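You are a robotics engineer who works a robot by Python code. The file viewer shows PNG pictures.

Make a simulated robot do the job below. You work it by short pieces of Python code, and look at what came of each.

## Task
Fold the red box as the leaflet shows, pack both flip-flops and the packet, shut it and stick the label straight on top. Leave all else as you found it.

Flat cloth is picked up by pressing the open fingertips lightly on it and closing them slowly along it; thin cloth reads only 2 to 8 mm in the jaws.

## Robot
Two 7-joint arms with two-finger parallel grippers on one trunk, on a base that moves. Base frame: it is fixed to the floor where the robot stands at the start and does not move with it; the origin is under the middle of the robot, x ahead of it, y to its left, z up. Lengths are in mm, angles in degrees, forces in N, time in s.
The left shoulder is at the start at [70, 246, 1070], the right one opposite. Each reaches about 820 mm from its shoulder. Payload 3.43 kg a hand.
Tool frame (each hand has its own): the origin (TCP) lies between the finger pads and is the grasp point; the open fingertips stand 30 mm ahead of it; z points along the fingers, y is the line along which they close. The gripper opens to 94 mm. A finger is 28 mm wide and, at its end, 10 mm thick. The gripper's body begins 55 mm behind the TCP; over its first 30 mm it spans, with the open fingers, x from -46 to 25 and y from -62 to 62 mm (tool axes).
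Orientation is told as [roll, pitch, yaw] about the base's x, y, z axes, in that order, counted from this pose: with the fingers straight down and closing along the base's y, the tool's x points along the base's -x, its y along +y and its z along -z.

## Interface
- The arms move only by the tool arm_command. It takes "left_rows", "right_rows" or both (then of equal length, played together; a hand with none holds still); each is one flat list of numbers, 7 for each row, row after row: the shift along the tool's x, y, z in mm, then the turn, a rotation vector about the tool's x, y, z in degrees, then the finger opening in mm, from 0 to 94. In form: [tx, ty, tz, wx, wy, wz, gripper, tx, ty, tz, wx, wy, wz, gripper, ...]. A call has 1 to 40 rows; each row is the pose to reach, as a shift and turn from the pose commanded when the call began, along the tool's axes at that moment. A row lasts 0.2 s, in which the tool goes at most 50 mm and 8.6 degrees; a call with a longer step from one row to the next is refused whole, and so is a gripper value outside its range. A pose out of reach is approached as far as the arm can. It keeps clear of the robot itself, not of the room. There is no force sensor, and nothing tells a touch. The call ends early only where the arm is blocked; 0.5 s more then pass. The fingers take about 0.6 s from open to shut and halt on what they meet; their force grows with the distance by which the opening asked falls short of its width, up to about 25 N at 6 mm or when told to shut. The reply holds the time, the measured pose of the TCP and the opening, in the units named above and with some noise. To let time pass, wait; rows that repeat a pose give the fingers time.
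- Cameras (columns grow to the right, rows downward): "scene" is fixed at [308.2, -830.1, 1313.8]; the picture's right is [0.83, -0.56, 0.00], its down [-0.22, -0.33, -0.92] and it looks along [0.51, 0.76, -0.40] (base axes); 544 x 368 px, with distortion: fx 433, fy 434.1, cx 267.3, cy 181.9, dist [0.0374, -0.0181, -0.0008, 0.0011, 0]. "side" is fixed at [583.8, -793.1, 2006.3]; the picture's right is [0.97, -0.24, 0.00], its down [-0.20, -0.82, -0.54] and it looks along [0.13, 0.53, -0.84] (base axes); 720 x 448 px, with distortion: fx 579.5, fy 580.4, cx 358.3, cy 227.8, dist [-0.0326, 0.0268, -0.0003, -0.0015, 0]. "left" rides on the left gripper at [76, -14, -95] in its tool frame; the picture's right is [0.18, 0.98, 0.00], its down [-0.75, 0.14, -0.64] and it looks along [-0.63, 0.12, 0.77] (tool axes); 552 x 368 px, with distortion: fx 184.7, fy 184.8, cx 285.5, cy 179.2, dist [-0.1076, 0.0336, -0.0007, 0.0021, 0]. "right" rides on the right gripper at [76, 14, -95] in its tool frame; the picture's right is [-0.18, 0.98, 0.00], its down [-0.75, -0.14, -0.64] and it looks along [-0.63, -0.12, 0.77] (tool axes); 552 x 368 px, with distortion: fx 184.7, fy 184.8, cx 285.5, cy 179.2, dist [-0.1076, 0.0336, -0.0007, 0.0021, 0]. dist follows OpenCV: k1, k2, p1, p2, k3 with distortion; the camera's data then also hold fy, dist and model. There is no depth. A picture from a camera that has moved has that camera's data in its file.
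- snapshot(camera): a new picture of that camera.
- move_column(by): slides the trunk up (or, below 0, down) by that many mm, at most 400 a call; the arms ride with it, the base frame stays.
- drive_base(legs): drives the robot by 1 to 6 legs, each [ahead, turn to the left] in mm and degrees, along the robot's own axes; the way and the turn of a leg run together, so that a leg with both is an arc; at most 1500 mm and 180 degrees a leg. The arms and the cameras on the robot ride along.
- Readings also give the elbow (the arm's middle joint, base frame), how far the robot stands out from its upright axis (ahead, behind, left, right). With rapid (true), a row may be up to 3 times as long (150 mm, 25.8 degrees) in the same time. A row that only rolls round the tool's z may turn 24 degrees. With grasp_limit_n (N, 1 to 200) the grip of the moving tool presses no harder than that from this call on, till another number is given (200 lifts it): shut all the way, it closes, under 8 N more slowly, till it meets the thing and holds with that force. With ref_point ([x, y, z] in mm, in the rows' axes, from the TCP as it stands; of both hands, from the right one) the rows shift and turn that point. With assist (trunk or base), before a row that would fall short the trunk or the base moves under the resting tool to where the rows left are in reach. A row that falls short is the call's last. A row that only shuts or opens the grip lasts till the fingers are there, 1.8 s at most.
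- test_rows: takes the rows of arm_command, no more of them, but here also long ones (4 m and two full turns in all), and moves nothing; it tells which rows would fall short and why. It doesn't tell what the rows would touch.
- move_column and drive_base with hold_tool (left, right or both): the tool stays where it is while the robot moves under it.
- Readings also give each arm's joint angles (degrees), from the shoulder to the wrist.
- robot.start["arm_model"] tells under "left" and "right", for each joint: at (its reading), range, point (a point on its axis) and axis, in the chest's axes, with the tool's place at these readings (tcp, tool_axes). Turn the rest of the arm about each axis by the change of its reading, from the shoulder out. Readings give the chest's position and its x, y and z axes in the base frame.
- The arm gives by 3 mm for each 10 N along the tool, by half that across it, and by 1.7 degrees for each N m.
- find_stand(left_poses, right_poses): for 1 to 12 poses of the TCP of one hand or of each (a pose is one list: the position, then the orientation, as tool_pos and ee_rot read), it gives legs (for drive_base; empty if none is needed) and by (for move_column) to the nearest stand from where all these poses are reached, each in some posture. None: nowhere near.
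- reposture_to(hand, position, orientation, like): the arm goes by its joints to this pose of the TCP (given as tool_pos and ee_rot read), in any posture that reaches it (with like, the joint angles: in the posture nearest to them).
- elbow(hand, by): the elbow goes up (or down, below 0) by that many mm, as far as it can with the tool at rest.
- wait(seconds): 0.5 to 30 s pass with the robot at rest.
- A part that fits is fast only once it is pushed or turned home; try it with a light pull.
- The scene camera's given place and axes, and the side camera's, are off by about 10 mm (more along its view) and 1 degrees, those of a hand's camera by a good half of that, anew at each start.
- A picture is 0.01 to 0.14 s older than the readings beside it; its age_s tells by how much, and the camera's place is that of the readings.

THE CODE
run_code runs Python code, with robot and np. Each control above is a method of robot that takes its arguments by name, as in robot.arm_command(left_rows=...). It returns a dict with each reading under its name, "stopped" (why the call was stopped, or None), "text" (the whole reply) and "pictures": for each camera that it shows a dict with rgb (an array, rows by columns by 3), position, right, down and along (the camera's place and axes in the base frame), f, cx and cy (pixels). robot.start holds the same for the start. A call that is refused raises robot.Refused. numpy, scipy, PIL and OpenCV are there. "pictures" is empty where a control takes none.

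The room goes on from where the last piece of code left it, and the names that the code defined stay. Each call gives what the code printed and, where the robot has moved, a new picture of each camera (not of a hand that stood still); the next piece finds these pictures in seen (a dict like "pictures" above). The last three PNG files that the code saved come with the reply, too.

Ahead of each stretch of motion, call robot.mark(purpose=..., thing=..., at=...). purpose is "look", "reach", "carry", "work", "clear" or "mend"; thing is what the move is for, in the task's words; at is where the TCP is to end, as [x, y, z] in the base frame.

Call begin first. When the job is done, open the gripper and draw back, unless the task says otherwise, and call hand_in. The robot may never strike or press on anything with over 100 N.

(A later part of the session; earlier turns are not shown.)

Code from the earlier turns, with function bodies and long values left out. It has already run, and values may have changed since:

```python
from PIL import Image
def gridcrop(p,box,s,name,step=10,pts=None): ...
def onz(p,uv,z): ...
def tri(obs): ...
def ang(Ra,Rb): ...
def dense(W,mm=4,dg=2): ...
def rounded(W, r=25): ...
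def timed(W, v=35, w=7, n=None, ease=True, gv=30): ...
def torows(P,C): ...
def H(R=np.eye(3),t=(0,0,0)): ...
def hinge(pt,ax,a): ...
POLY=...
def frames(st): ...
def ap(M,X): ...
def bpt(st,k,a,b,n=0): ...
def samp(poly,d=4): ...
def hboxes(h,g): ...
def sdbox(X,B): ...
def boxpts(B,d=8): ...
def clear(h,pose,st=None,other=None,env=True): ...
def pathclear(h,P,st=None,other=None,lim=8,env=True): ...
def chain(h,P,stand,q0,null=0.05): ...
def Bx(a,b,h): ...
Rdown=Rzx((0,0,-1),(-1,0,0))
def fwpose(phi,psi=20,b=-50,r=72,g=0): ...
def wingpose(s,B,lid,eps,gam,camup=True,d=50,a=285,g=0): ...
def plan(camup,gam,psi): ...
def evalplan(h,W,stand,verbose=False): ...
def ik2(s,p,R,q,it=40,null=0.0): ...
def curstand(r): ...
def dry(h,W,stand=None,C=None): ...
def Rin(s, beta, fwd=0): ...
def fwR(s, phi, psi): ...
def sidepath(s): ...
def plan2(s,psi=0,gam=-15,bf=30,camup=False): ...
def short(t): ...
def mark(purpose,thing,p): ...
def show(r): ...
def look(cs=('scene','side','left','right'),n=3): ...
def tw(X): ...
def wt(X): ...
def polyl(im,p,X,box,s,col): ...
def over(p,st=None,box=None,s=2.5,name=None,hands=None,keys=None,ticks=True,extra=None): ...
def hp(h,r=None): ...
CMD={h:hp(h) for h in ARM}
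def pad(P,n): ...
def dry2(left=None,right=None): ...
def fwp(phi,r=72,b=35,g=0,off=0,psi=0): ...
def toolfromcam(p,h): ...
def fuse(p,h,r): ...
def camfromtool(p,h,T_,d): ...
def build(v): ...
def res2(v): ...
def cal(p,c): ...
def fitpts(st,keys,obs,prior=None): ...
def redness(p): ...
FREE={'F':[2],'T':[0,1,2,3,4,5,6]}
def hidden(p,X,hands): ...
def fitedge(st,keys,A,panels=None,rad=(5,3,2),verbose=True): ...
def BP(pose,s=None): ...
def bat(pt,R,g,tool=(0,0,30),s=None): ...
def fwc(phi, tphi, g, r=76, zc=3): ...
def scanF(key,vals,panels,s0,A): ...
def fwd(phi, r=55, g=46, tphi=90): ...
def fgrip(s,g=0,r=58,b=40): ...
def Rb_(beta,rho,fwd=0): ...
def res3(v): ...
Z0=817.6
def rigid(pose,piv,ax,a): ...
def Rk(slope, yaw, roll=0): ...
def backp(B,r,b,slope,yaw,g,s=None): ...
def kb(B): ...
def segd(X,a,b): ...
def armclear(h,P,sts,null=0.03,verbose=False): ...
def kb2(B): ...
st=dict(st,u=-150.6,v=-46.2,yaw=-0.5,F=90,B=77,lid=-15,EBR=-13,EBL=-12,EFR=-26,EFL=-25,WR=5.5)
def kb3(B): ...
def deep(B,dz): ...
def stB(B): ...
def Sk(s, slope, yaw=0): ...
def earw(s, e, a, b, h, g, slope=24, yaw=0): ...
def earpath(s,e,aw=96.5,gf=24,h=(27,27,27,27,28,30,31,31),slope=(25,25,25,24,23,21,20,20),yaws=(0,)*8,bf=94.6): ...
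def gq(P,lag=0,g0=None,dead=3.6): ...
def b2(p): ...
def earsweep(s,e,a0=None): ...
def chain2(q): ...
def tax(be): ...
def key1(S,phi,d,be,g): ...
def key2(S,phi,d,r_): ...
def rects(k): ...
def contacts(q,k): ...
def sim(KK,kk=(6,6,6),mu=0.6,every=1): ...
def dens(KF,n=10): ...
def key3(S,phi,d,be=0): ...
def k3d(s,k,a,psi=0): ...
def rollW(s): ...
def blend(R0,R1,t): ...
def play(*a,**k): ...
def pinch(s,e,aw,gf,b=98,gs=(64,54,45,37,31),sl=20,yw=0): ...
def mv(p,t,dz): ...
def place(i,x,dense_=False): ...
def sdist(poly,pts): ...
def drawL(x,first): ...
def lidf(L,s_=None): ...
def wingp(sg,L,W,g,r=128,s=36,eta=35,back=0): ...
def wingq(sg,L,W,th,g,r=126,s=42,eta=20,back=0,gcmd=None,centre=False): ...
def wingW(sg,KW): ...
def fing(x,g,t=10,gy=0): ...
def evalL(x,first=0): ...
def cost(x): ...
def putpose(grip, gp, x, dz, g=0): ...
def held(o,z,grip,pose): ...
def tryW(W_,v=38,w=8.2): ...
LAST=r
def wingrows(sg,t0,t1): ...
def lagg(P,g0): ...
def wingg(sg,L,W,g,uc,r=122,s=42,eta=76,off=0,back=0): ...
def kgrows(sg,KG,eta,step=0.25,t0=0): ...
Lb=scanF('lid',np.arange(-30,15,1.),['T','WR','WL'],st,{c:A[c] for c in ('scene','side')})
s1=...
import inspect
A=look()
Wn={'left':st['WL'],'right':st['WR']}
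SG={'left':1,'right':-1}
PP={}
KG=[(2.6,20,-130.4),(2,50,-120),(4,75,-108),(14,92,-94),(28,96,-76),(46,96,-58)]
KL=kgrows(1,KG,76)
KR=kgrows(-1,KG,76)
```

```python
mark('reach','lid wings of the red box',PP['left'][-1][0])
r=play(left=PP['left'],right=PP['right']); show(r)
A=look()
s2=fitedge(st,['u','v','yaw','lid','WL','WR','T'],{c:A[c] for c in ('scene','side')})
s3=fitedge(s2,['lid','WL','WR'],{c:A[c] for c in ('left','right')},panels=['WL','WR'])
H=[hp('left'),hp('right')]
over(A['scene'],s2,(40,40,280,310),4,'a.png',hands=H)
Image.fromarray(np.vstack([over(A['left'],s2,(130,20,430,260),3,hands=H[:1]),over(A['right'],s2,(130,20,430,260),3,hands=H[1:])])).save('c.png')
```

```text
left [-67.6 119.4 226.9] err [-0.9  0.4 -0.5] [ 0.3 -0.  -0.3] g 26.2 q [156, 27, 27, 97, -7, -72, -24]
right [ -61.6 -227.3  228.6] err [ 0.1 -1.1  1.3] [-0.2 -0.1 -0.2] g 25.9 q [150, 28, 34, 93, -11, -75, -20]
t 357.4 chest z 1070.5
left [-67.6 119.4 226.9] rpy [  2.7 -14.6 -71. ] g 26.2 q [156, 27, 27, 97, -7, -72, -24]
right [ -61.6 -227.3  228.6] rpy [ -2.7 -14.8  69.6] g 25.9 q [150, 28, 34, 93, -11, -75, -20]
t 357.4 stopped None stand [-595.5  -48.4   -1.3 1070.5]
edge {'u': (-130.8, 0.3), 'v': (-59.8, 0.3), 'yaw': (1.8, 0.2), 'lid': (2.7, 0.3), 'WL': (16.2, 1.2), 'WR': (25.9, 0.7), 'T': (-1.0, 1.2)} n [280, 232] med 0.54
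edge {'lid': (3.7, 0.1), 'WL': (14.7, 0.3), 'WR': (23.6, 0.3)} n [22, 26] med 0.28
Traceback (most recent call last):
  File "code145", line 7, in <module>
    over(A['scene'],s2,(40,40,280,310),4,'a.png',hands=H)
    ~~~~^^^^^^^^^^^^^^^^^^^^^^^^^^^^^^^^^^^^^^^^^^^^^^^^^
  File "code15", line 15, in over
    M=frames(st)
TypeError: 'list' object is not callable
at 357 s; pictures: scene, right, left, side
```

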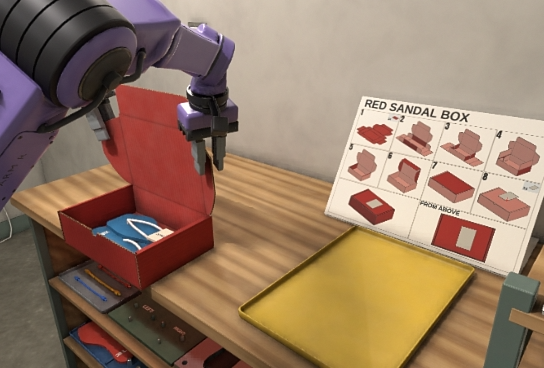

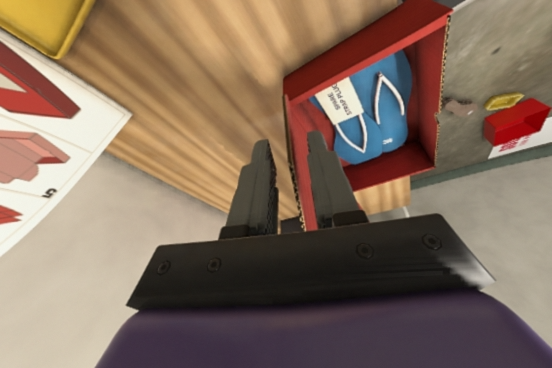

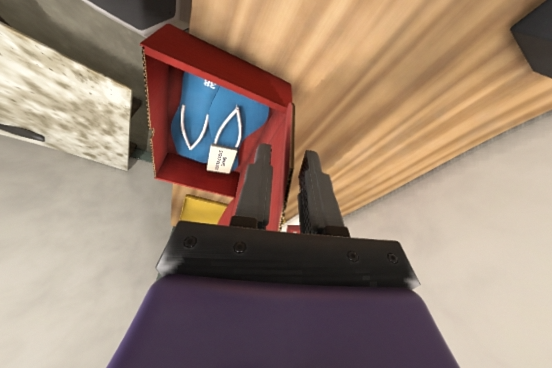

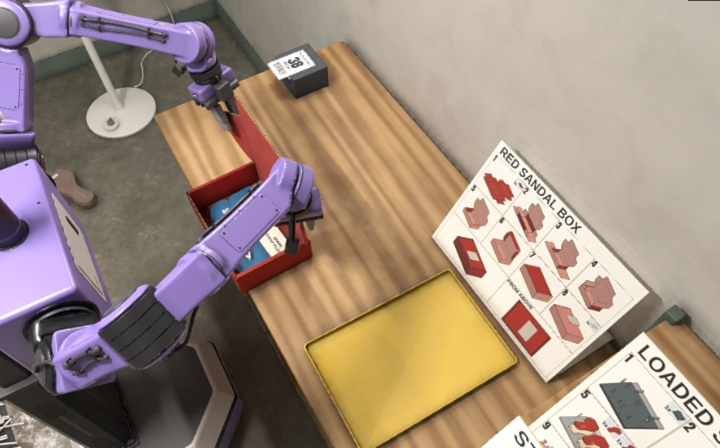

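```python
import dis,gc,types
c=[o for o in gc.get_objects() if isinstance(o,types.FunctionType) and o.__name__=='H']
print(c)
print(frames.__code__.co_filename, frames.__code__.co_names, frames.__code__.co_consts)
import linecache
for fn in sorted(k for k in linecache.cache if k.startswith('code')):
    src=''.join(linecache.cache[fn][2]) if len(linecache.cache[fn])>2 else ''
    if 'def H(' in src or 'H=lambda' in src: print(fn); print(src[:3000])
dis.dis(frames)
```

```text
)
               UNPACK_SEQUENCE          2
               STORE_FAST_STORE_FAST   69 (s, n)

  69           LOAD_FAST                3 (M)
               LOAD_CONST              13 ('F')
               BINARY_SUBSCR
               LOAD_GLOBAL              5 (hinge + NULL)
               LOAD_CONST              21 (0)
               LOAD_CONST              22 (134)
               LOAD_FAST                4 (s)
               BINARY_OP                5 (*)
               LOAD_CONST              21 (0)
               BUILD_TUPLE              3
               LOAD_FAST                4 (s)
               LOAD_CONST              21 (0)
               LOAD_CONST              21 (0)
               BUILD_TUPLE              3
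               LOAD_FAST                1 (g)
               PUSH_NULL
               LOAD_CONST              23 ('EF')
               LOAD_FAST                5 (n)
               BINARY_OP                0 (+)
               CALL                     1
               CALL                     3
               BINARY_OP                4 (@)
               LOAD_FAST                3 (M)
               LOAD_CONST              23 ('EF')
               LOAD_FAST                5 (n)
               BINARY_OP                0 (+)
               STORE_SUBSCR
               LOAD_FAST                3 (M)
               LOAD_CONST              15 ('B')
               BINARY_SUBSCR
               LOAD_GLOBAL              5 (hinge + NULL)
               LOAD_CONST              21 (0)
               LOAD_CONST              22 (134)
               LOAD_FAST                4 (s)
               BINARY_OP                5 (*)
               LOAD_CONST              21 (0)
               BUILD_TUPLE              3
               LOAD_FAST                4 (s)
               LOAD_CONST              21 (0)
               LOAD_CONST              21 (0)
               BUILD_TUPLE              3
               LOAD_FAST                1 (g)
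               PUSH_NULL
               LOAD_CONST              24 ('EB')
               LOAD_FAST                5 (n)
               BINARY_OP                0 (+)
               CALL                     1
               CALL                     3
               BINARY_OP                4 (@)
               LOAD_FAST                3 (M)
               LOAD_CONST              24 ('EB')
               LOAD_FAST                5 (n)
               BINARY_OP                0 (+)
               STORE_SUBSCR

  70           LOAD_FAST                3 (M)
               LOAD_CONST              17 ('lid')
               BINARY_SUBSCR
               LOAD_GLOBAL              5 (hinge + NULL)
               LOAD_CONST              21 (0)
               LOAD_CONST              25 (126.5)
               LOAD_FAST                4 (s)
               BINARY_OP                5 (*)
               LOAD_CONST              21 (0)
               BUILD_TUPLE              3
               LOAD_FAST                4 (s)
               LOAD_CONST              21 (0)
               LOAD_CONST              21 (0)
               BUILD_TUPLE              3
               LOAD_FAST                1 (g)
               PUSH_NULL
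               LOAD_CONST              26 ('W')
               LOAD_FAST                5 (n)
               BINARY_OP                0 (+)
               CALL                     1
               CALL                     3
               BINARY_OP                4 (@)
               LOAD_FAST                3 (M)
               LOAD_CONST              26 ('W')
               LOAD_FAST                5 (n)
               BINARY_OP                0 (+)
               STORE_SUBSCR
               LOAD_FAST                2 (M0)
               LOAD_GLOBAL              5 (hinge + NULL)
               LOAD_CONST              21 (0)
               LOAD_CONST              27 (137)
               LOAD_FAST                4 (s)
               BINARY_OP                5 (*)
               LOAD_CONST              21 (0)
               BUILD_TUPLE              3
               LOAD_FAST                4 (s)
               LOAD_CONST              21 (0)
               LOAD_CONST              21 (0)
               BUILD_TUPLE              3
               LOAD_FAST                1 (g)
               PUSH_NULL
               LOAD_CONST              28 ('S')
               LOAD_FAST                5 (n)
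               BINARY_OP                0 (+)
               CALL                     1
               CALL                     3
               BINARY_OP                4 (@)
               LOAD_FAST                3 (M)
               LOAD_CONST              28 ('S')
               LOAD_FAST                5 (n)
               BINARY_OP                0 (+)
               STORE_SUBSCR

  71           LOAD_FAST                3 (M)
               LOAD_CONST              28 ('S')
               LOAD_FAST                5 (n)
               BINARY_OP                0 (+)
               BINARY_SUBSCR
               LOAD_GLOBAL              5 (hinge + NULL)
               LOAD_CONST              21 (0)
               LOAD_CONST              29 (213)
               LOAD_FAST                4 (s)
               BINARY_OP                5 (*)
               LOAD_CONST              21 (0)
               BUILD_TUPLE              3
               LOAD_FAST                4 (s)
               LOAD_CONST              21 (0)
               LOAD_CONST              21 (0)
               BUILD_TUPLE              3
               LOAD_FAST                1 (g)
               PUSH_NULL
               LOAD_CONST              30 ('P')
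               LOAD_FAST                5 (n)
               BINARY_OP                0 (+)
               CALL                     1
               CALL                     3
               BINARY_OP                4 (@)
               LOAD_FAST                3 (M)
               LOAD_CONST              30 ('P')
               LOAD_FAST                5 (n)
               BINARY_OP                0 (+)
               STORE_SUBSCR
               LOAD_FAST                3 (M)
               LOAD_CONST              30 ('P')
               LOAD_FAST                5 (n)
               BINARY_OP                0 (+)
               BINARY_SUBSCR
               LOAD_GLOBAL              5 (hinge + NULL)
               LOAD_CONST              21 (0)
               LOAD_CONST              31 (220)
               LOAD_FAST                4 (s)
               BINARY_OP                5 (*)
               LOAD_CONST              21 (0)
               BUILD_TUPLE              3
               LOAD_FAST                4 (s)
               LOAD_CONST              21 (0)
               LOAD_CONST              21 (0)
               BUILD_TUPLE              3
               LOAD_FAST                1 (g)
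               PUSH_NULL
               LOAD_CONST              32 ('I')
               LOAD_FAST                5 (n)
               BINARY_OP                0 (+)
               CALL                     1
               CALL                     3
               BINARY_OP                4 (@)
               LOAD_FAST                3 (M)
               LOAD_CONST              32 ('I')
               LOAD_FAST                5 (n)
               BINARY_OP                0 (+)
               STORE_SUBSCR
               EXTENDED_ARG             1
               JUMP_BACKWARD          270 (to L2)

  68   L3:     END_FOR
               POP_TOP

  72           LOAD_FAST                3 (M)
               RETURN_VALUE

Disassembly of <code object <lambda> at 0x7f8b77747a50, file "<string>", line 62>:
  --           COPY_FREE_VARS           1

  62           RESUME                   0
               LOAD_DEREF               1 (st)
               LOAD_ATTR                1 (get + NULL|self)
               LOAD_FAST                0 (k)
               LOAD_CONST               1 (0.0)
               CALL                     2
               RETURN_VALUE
at 357 s; pictures: none, as the robot has not moved
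```

```python
print([o for o in gc.get_objects() if isinstance(o,types.FunctionType) and o.__name__=='H'])
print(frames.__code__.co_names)
ins=[f"{i.opname}:{i.argrepr}" for i in dis.get_instructions(frames)]
print(' '.join(ins[:70]))
users=[n for n,o in list(globals().items()) if isinstance(o,types.FunctionType) and 'H' in o.__code__.co_names]
print(users)
print(' '.join(f"{i.opname}:{i.argrepr}" for i in dis.get_instructions(hinge)))
# names that helpers use, which I may have overwritten
used=set()
def allnames(co):
    s={i.argval for i in dis.get_instructions(co) if i.opname=='LOAD_GLOBAL'}
    for k in co.co_consts:
        if isinstance(k,types.CodeType): s|=allnames(k)
    return s
for n,o in list(globals().items()):
    if isinstance(o,types.FunctionType) and o.__globals__ is globals(): 
        for x in allnames(o.__code__):
            if x in ('H','W','A','PP','SG','KL','KR','Wn','f','r','s2','s3','nm','c','h','sg','a','b','KG','fn','src','ins','users','used'): print(n,'uses',x)
```

```text
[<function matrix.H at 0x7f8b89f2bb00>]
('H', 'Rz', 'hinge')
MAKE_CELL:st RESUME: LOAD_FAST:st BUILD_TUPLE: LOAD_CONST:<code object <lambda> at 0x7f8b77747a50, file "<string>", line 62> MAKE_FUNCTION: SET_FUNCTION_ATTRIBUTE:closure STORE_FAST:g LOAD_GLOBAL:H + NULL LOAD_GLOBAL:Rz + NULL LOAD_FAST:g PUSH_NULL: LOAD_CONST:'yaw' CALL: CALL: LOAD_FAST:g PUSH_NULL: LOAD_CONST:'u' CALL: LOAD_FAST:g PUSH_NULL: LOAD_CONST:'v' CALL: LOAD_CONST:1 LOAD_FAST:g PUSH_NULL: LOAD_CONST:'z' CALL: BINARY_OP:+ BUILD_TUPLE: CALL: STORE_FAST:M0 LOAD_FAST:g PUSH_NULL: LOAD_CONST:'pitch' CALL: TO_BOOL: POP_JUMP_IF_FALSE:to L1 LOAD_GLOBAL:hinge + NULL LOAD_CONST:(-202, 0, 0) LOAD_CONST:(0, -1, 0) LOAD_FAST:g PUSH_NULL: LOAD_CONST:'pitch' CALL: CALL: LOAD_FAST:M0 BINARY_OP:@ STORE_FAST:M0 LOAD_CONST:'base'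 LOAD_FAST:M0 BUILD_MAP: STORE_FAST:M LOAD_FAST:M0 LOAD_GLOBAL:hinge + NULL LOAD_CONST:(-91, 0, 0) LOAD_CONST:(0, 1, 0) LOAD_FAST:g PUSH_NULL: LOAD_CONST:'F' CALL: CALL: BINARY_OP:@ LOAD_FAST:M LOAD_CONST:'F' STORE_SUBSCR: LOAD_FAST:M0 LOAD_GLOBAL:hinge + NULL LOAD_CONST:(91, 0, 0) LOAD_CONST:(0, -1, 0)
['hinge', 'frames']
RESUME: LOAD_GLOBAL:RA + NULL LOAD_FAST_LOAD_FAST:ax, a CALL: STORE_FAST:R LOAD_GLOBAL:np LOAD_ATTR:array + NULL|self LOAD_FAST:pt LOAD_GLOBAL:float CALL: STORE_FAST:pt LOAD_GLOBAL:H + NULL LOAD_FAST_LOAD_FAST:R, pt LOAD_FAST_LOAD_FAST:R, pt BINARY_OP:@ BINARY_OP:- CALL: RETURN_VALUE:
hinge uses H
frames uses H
at 357 s; pictures: none, as the robot has not moved
```

```python
def H(R,t):
    M=np.eye(4); M[:3,:3]=R; M[:3,3]=t; return M
HH=[hp('left'),hp('right')]
s4=fitedge(s2,['u','v','yaw','lid','WL','WR','T'],A)
over(A['scene'],s4,(40,40,280,310),4,'a.png',hands=HH)
Image.fromarray(np.vstack([over(A['left'],s4,(130,20,430,260),3,hands=HH[:1]),over(A['right'],s4,(180,0,480,240),3,hands=HH[1:])])).save('c.png')
over(A['side'],s4,(160,60,360,310),4,'b.png',hands=HH)
```

```text
edge {'u': (-125.8, 0.1), 'v': (-59.3, 0.2), 'yaw': (1.5, 0.1), 'lid': (3.5, 0.2), 'WL': (20.1, 0.4), 'WR': (27.3, 0.5), 'T': (0.6, 0.7)} n [269, 248, 165, 164] med 0.93
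at 357 s; pictures: a.png, c.png, b.png
```

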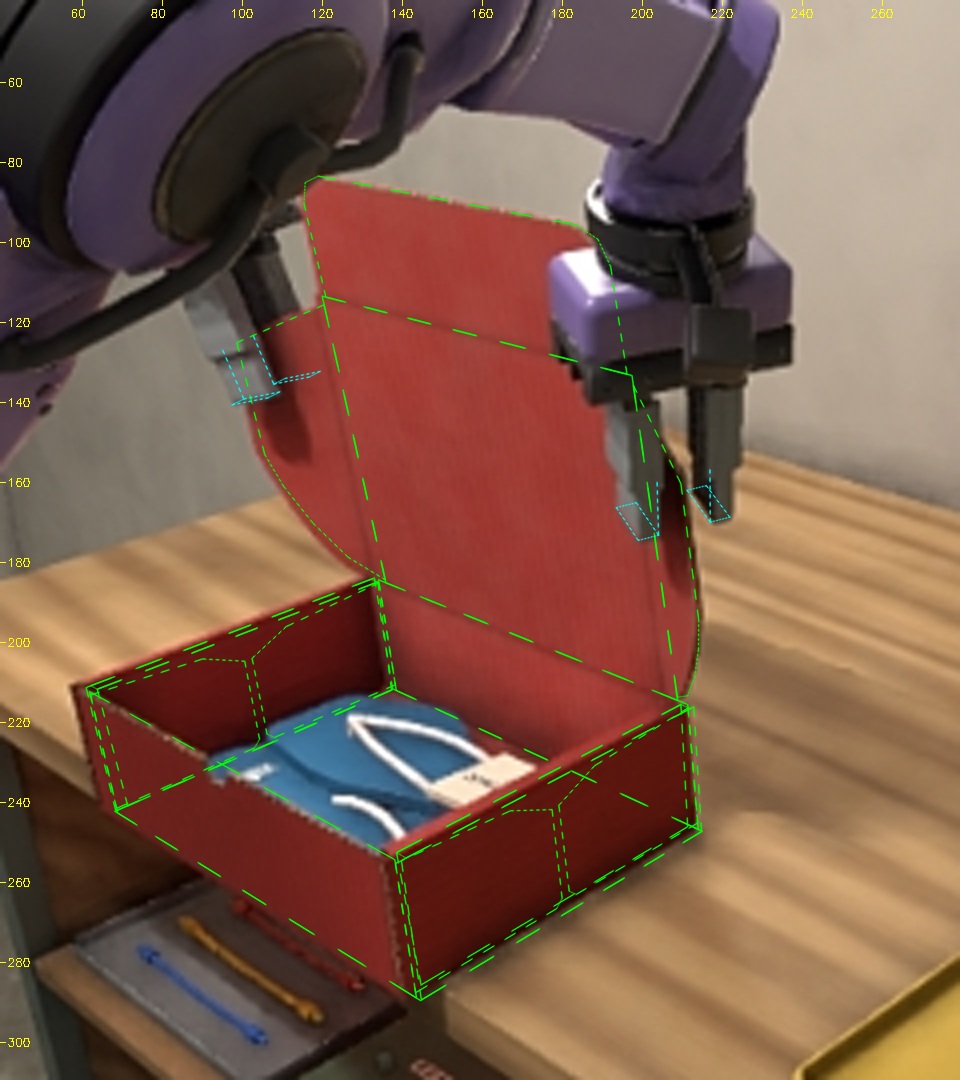

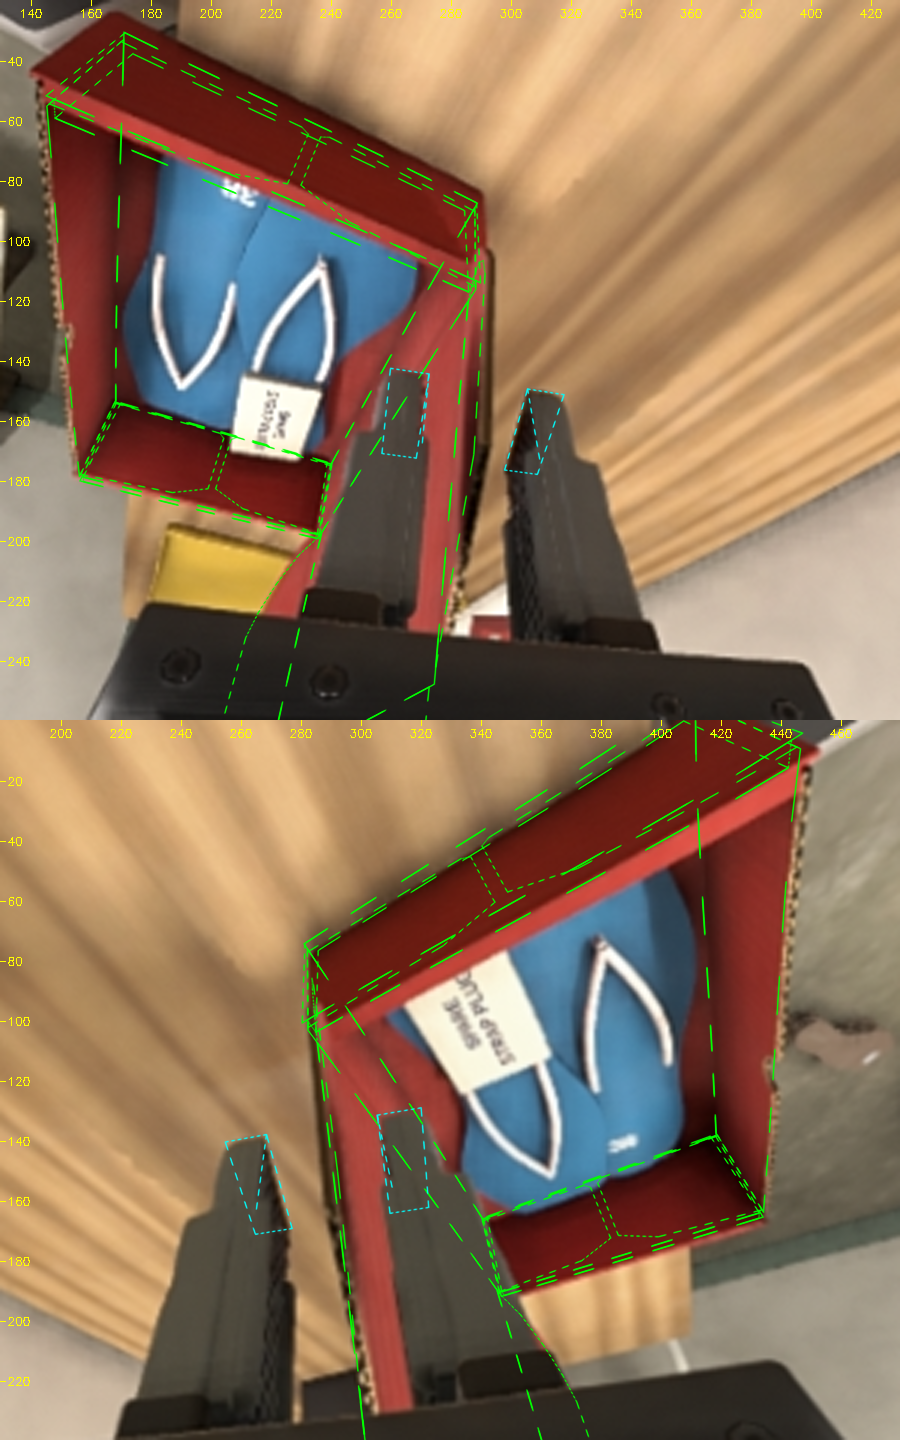

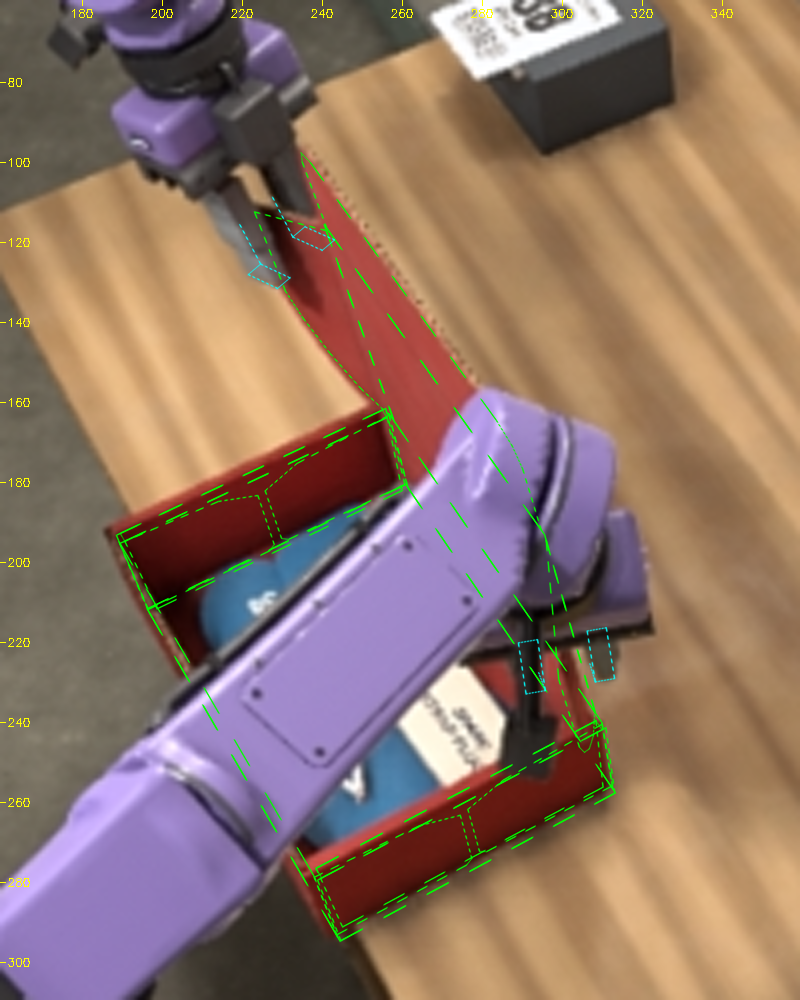

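```python
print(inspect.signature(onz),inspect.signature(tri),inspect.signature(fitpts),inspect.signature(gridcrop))
for c_,uv in [('left',(140.5,43.5)),('left',(290.5,83)),('right',(452.5,10)),('right',(281,76)),('scene',(57.5,210.5)),('scene',(211.5,216)),('side',(186,191.5)),('side',(310,240))]:
    X=wt(onz(A[c_],np.array([uv],float),Z0+78.5))
    print(c_,uv,np.round(X,1),np.round(b2(np.ravel(X)),1))
over(A['left'],st,(130,20,430,260),3.5,'a.png')
over(A['right'],st,(180,0,480,240),3.5,'b.png')
over(A['scene'],st,(40,40,280,310),4,'c.png')
```

```text
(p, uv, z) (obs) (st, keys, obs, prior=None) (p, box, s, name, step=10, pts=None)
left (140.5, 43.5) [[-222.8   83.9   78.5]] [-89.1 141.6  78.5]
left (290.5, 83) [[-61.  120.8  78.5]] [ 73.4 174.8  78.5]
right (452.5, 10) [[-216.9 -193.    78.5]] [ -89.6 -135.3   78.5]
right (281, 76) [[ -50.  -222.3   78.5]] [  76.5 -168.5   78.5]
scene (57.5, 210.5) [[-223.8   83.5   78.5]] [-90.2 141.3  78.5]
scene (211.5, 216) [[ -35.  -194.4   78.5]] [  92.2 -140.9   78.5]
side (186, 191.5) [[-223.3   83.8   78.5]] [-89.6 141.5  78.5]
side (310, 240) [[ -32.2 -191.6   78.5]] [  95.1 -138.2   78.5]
at 357 s; pictures: a.png, b.png, c.png
```

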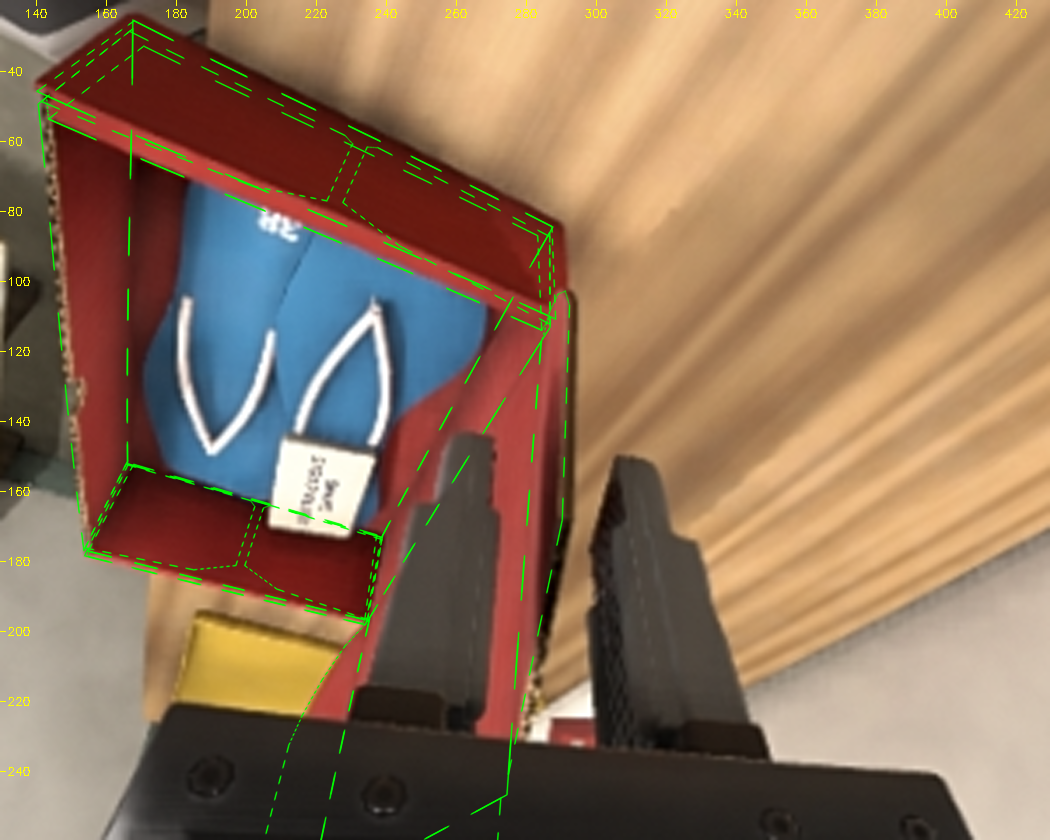

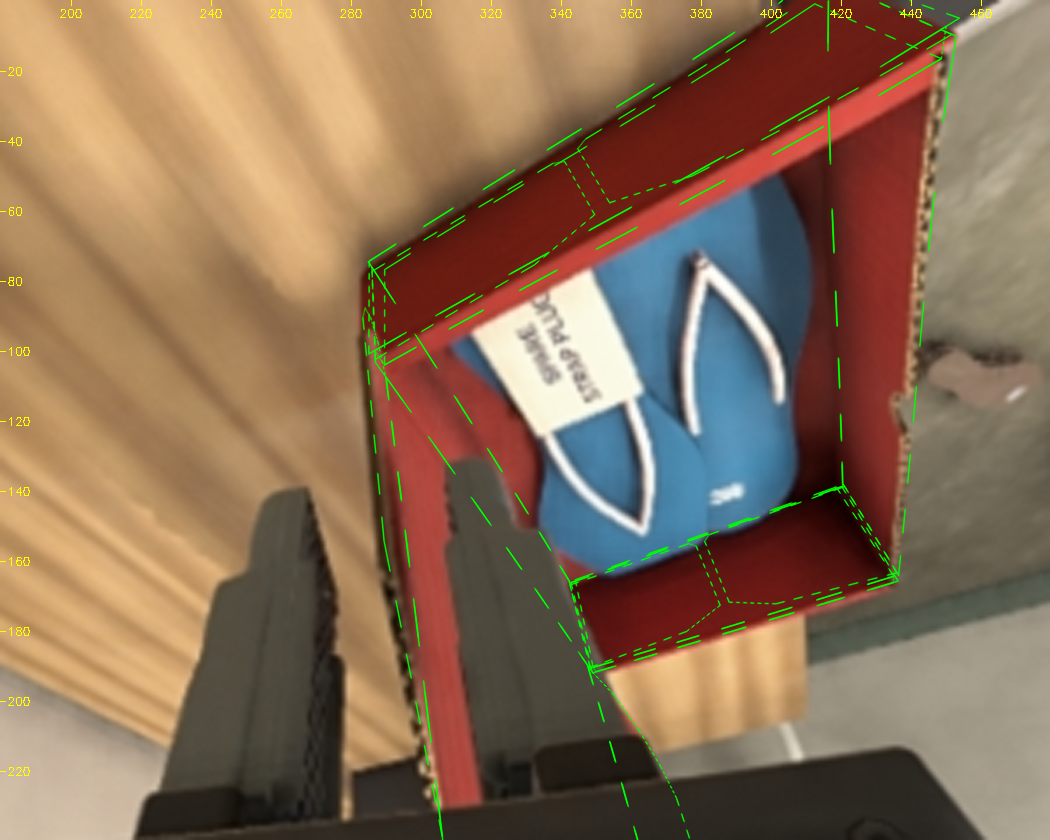

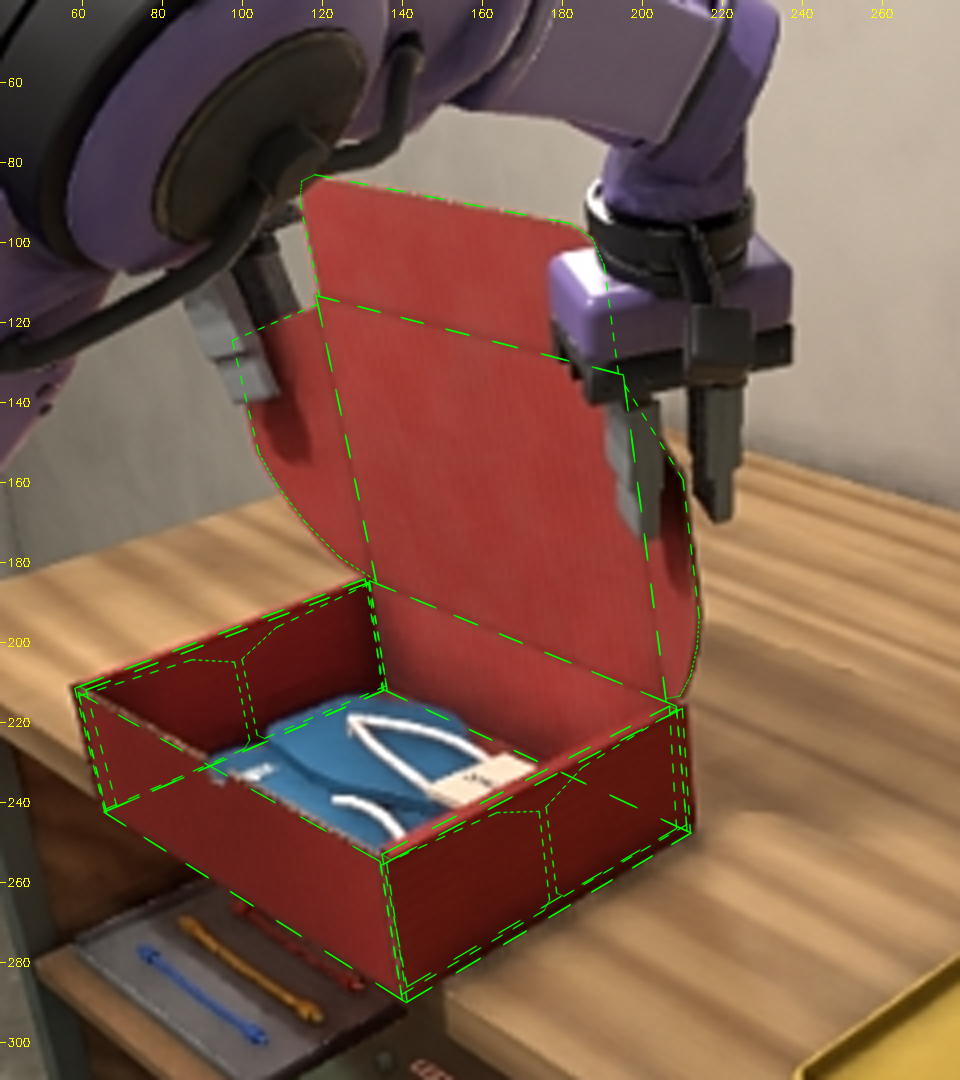

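```python
def KGh(h): return [(st['lid'],Wn[h],-130.4),(2,50,-120),(4,75,-108),(14,92,-94),(28,96,-76),(46,96,-58)]
KL=kgrows(1,KGh('left'),76); KR=kgrows(-1,KGh('right'),76)
mark('work','lid wings of the red box',KL[12][0])
r=play(left=[KL[0]],right=[KR[0]],grasp_limit_n=12)
r=play(left=KL[1:13],right=KR[1:13])
A=look()
s2=fitedge(dict(st,u=-94,lid=14,WL=92,WR=92),['u','v','yaw','lid','WL','WR','T'],{c:A[c] for c in ('scene','side')})
HH=[hp('left'),hp('right')]
over(A['scene'],s2,(40,40,280,310),4,'a.png',hands=HH)
Image.fromarray(np.vstack([over(A['left'],s2,(100,0,460,260),3,hands=HH[:1]),over(A['right'],s2,(130,0,490,260),3,hands=HH[1:])])).save('c.png')
over(A['side'],s2,(160,60,360,310),4,'b.png',hands=HH)
```

```text
left [-67.9 118.8 228.6] err [-1.2 -0.3  1.2] [0.1 0.  0. ] g 6.6 q [156, 27, 27, 97, -7, -72, -24]
right [ -61.5 -227.   228.3] err [ 0.1 -0.8  1. ] [-0.3  0.   0.1] g 6.7 q [150, 28, 34, 93, -11, -75, -20]
t 358.9 chest z 1070.5
left [-93.4  68.9 214.6] err [-2.6 -0.4  2.7] [-0.  -0.3  0.4] g 6.6 q [170, 6, 24, 116, -26, -43, 63]
right [ -85.3 -181.7  213.5] err [-0.2 -1.4  1.6] [ 0.2 -0.2  0.2] g 6.7 q [170, 2, 21, 113, -15, -38, 47]
t 361.9 chest z 1071.2
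edge {'u': (-101.4, 0.3), 'v': (-67.0, 0.3), 'yaw': (2.7, 0.2), 'lid': (10.6, 0.4), 'WL': (92.0, 3.7), 'WR': (106.8, 1.3), 'T': (4.0, 1.3)} n [190, 191] med 0.48
at 362 s; pictures: scene, right, left, side, a.png, c.png, b.png
```

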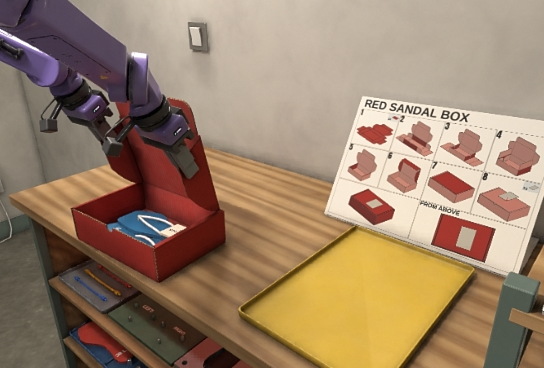

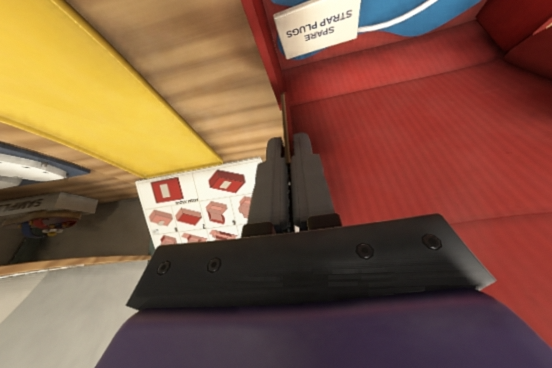

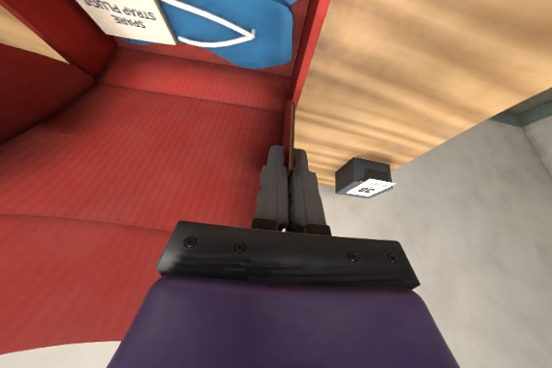

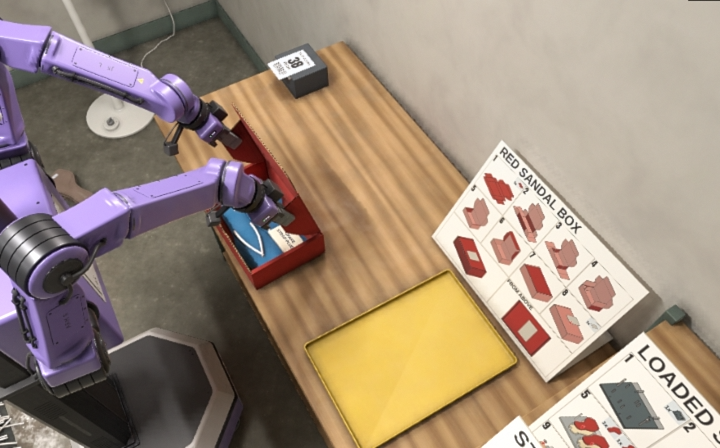

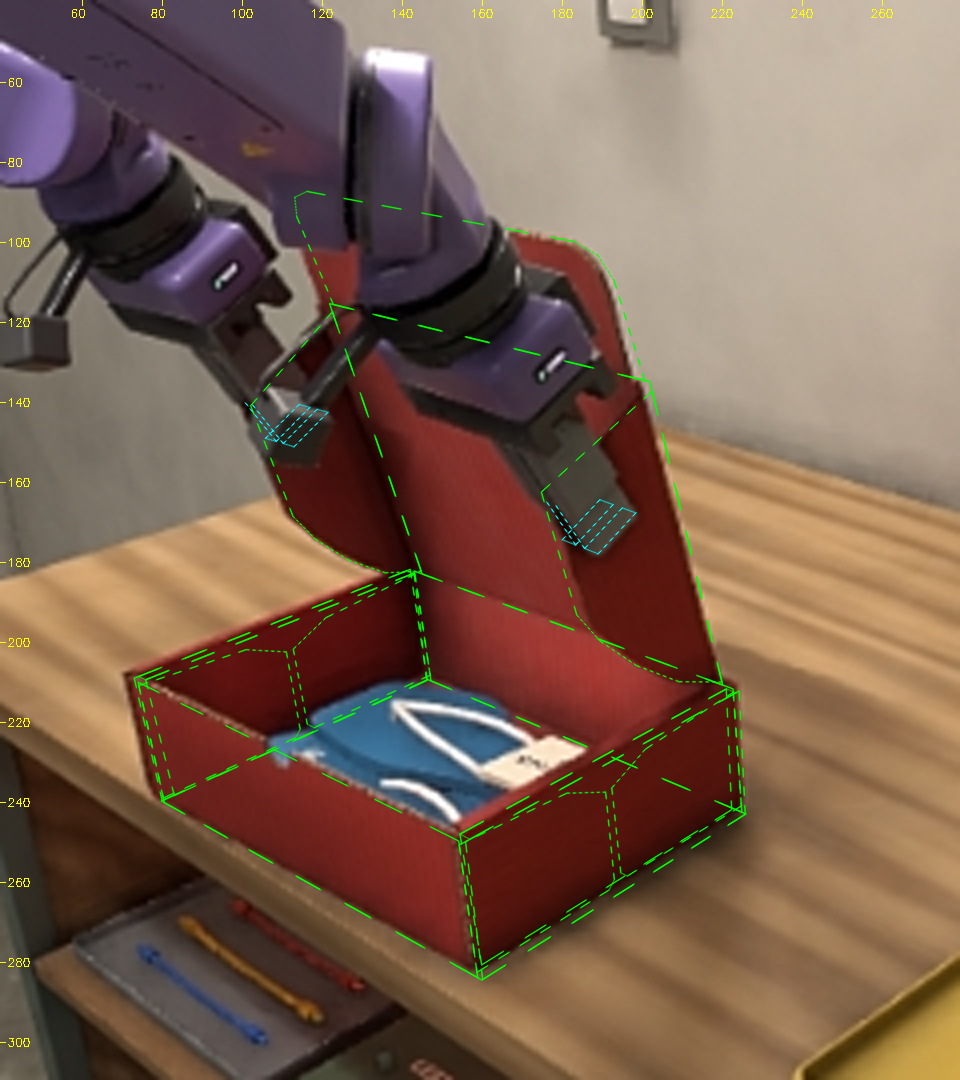

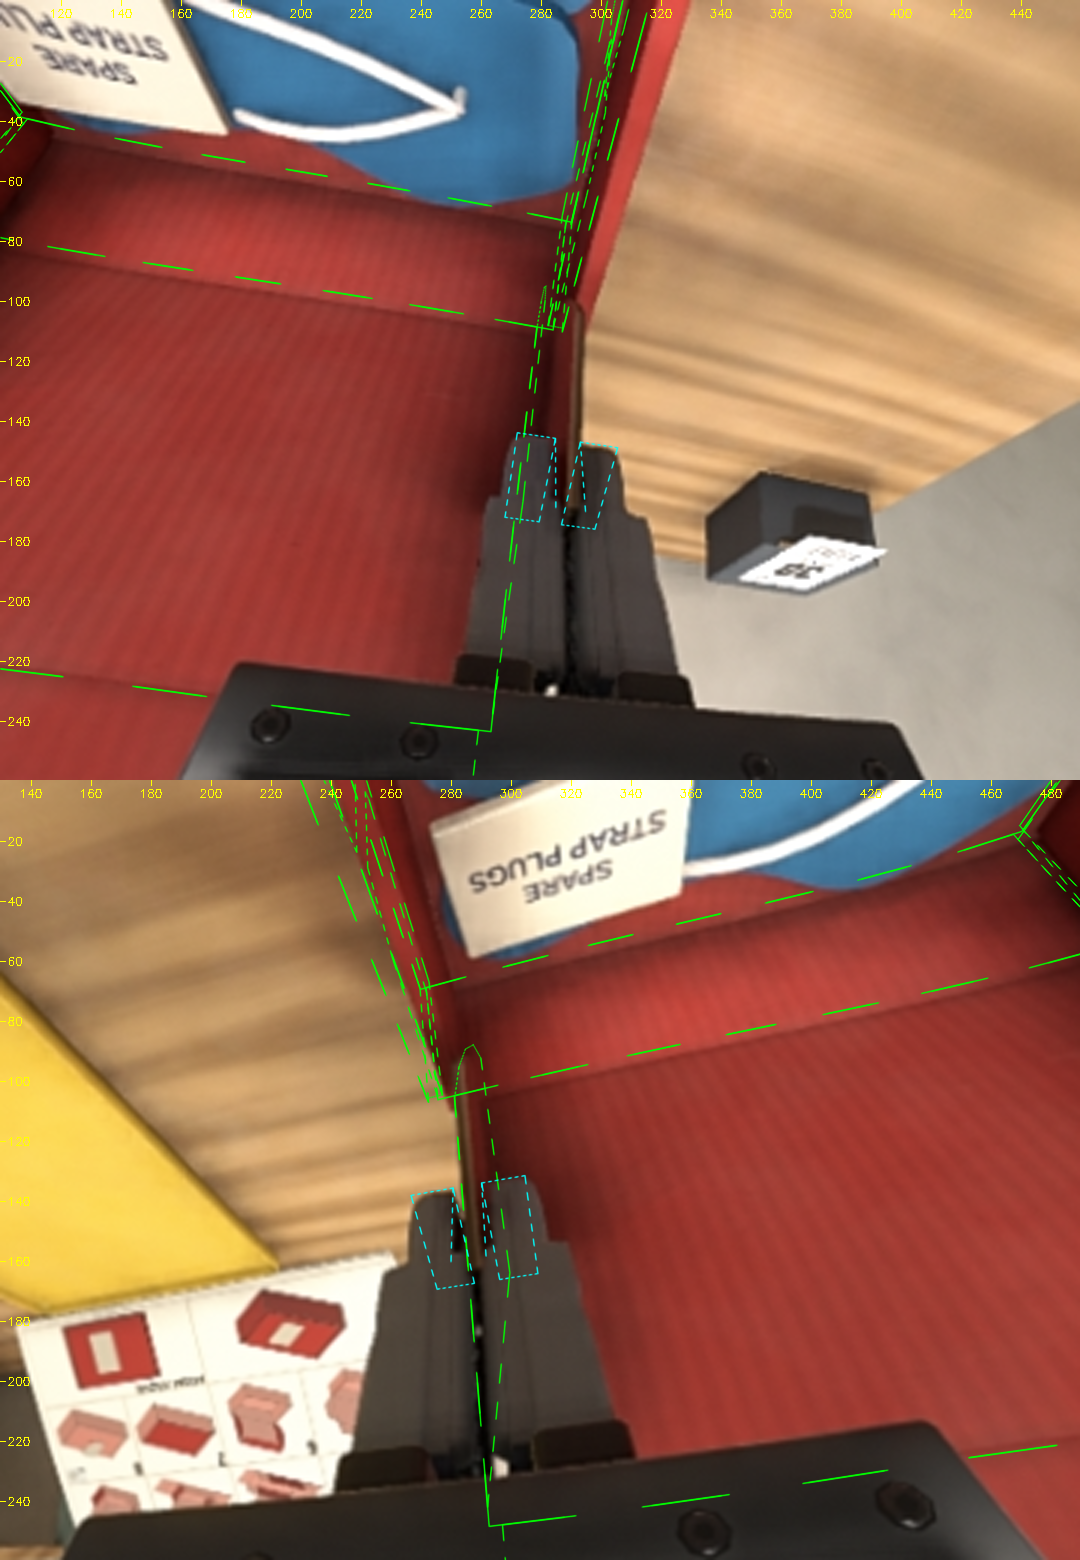

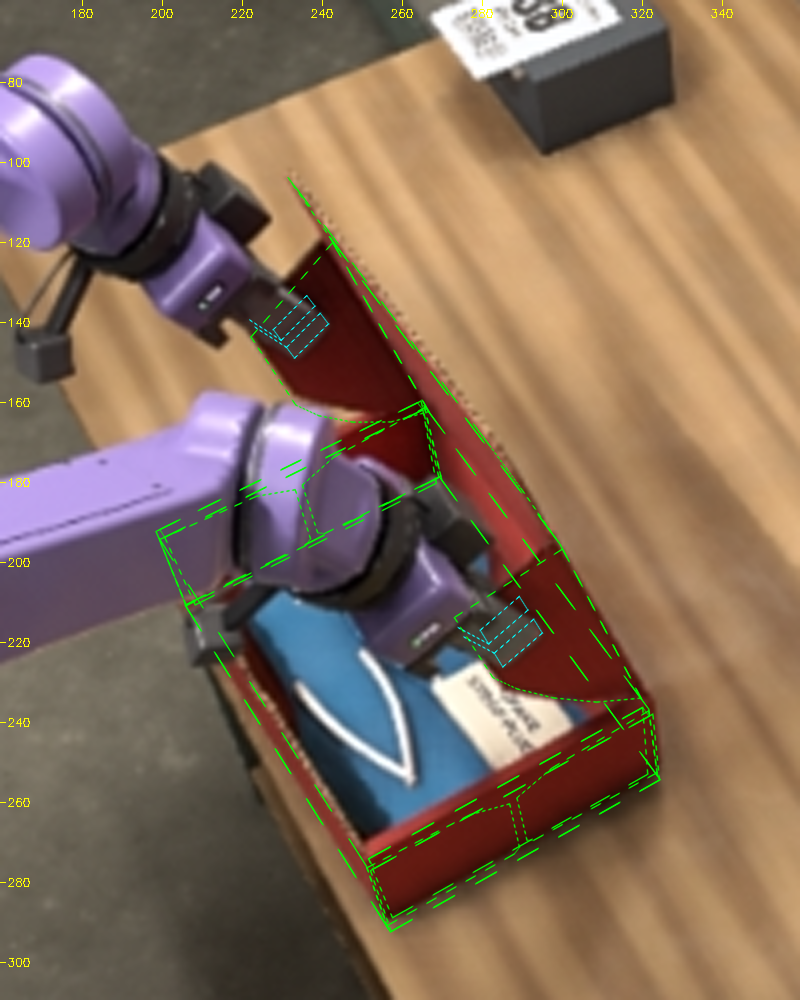

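```python
for c_,uv in [('scene',(70.5,208)),('scene',(223.5,211.5)),('side',(322.5,236)),('side',(251.5,273.5)),('left',(327.5,0.5)),('left',(297,104)),('left',(315,0.5)),('left',(296,80)),('right',(240,0.5)),('right',(277,102)),('right',(254,0.5)),('right',(277,76))]:
    X=wt(onz(A[c_],np.array([uv],float),Z0+78.5))
    print(c_,uv,np.round(X,1))
s2=dict(st,u=-100,v=-56.5,yaw=1.5,lid=12,WL=90,WR=90)
Image.fromarray(np.hstack([over(A['left'],None,(250,0,350,180),6),over(A['left'],s2,(250,0,350,180),6)])).save('a.png')
Image.fromarray(np.hstack([over(A['right'],None,(225,0,325,180),6),over(A['right'],s2,(225,0,325,180),6)])).save('b.png')
over(A['scene'],s2,(40,70,280,310),4,'c.png')
```

```text
scene (70.5, 208) [[-200.5   73.1   78.5]]
scene (223.5, 211.5) [[  -5.2 -199.4   78.5]]
side (322.5, 236) [[  -2.7 -196.9   78.5]]
side (251.5, 273.5) [[-182.8 -201.4   78.5]]
left (327.5, 0.5) [[-147.6   77.9   78.5]]
left (297, 104) [[-34.2  85.2  78.5]]
left (315, 0.5) [[-145.1   68.5   78.5]]
left (296, 80) [[-69.5  74.   78.5]]
right (240, 0.5) [[-123.6 -199.1   78.5]]
right (277, 102) [[ -12.9 -193.1   78.5]]
right (254, 0.5) [[-121.3 -188.7   78.5]]
right (277, 76) [[ -50.5 -185.2   78.5]]
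at 362 s; pictures: a.png, b.png, c.png
```

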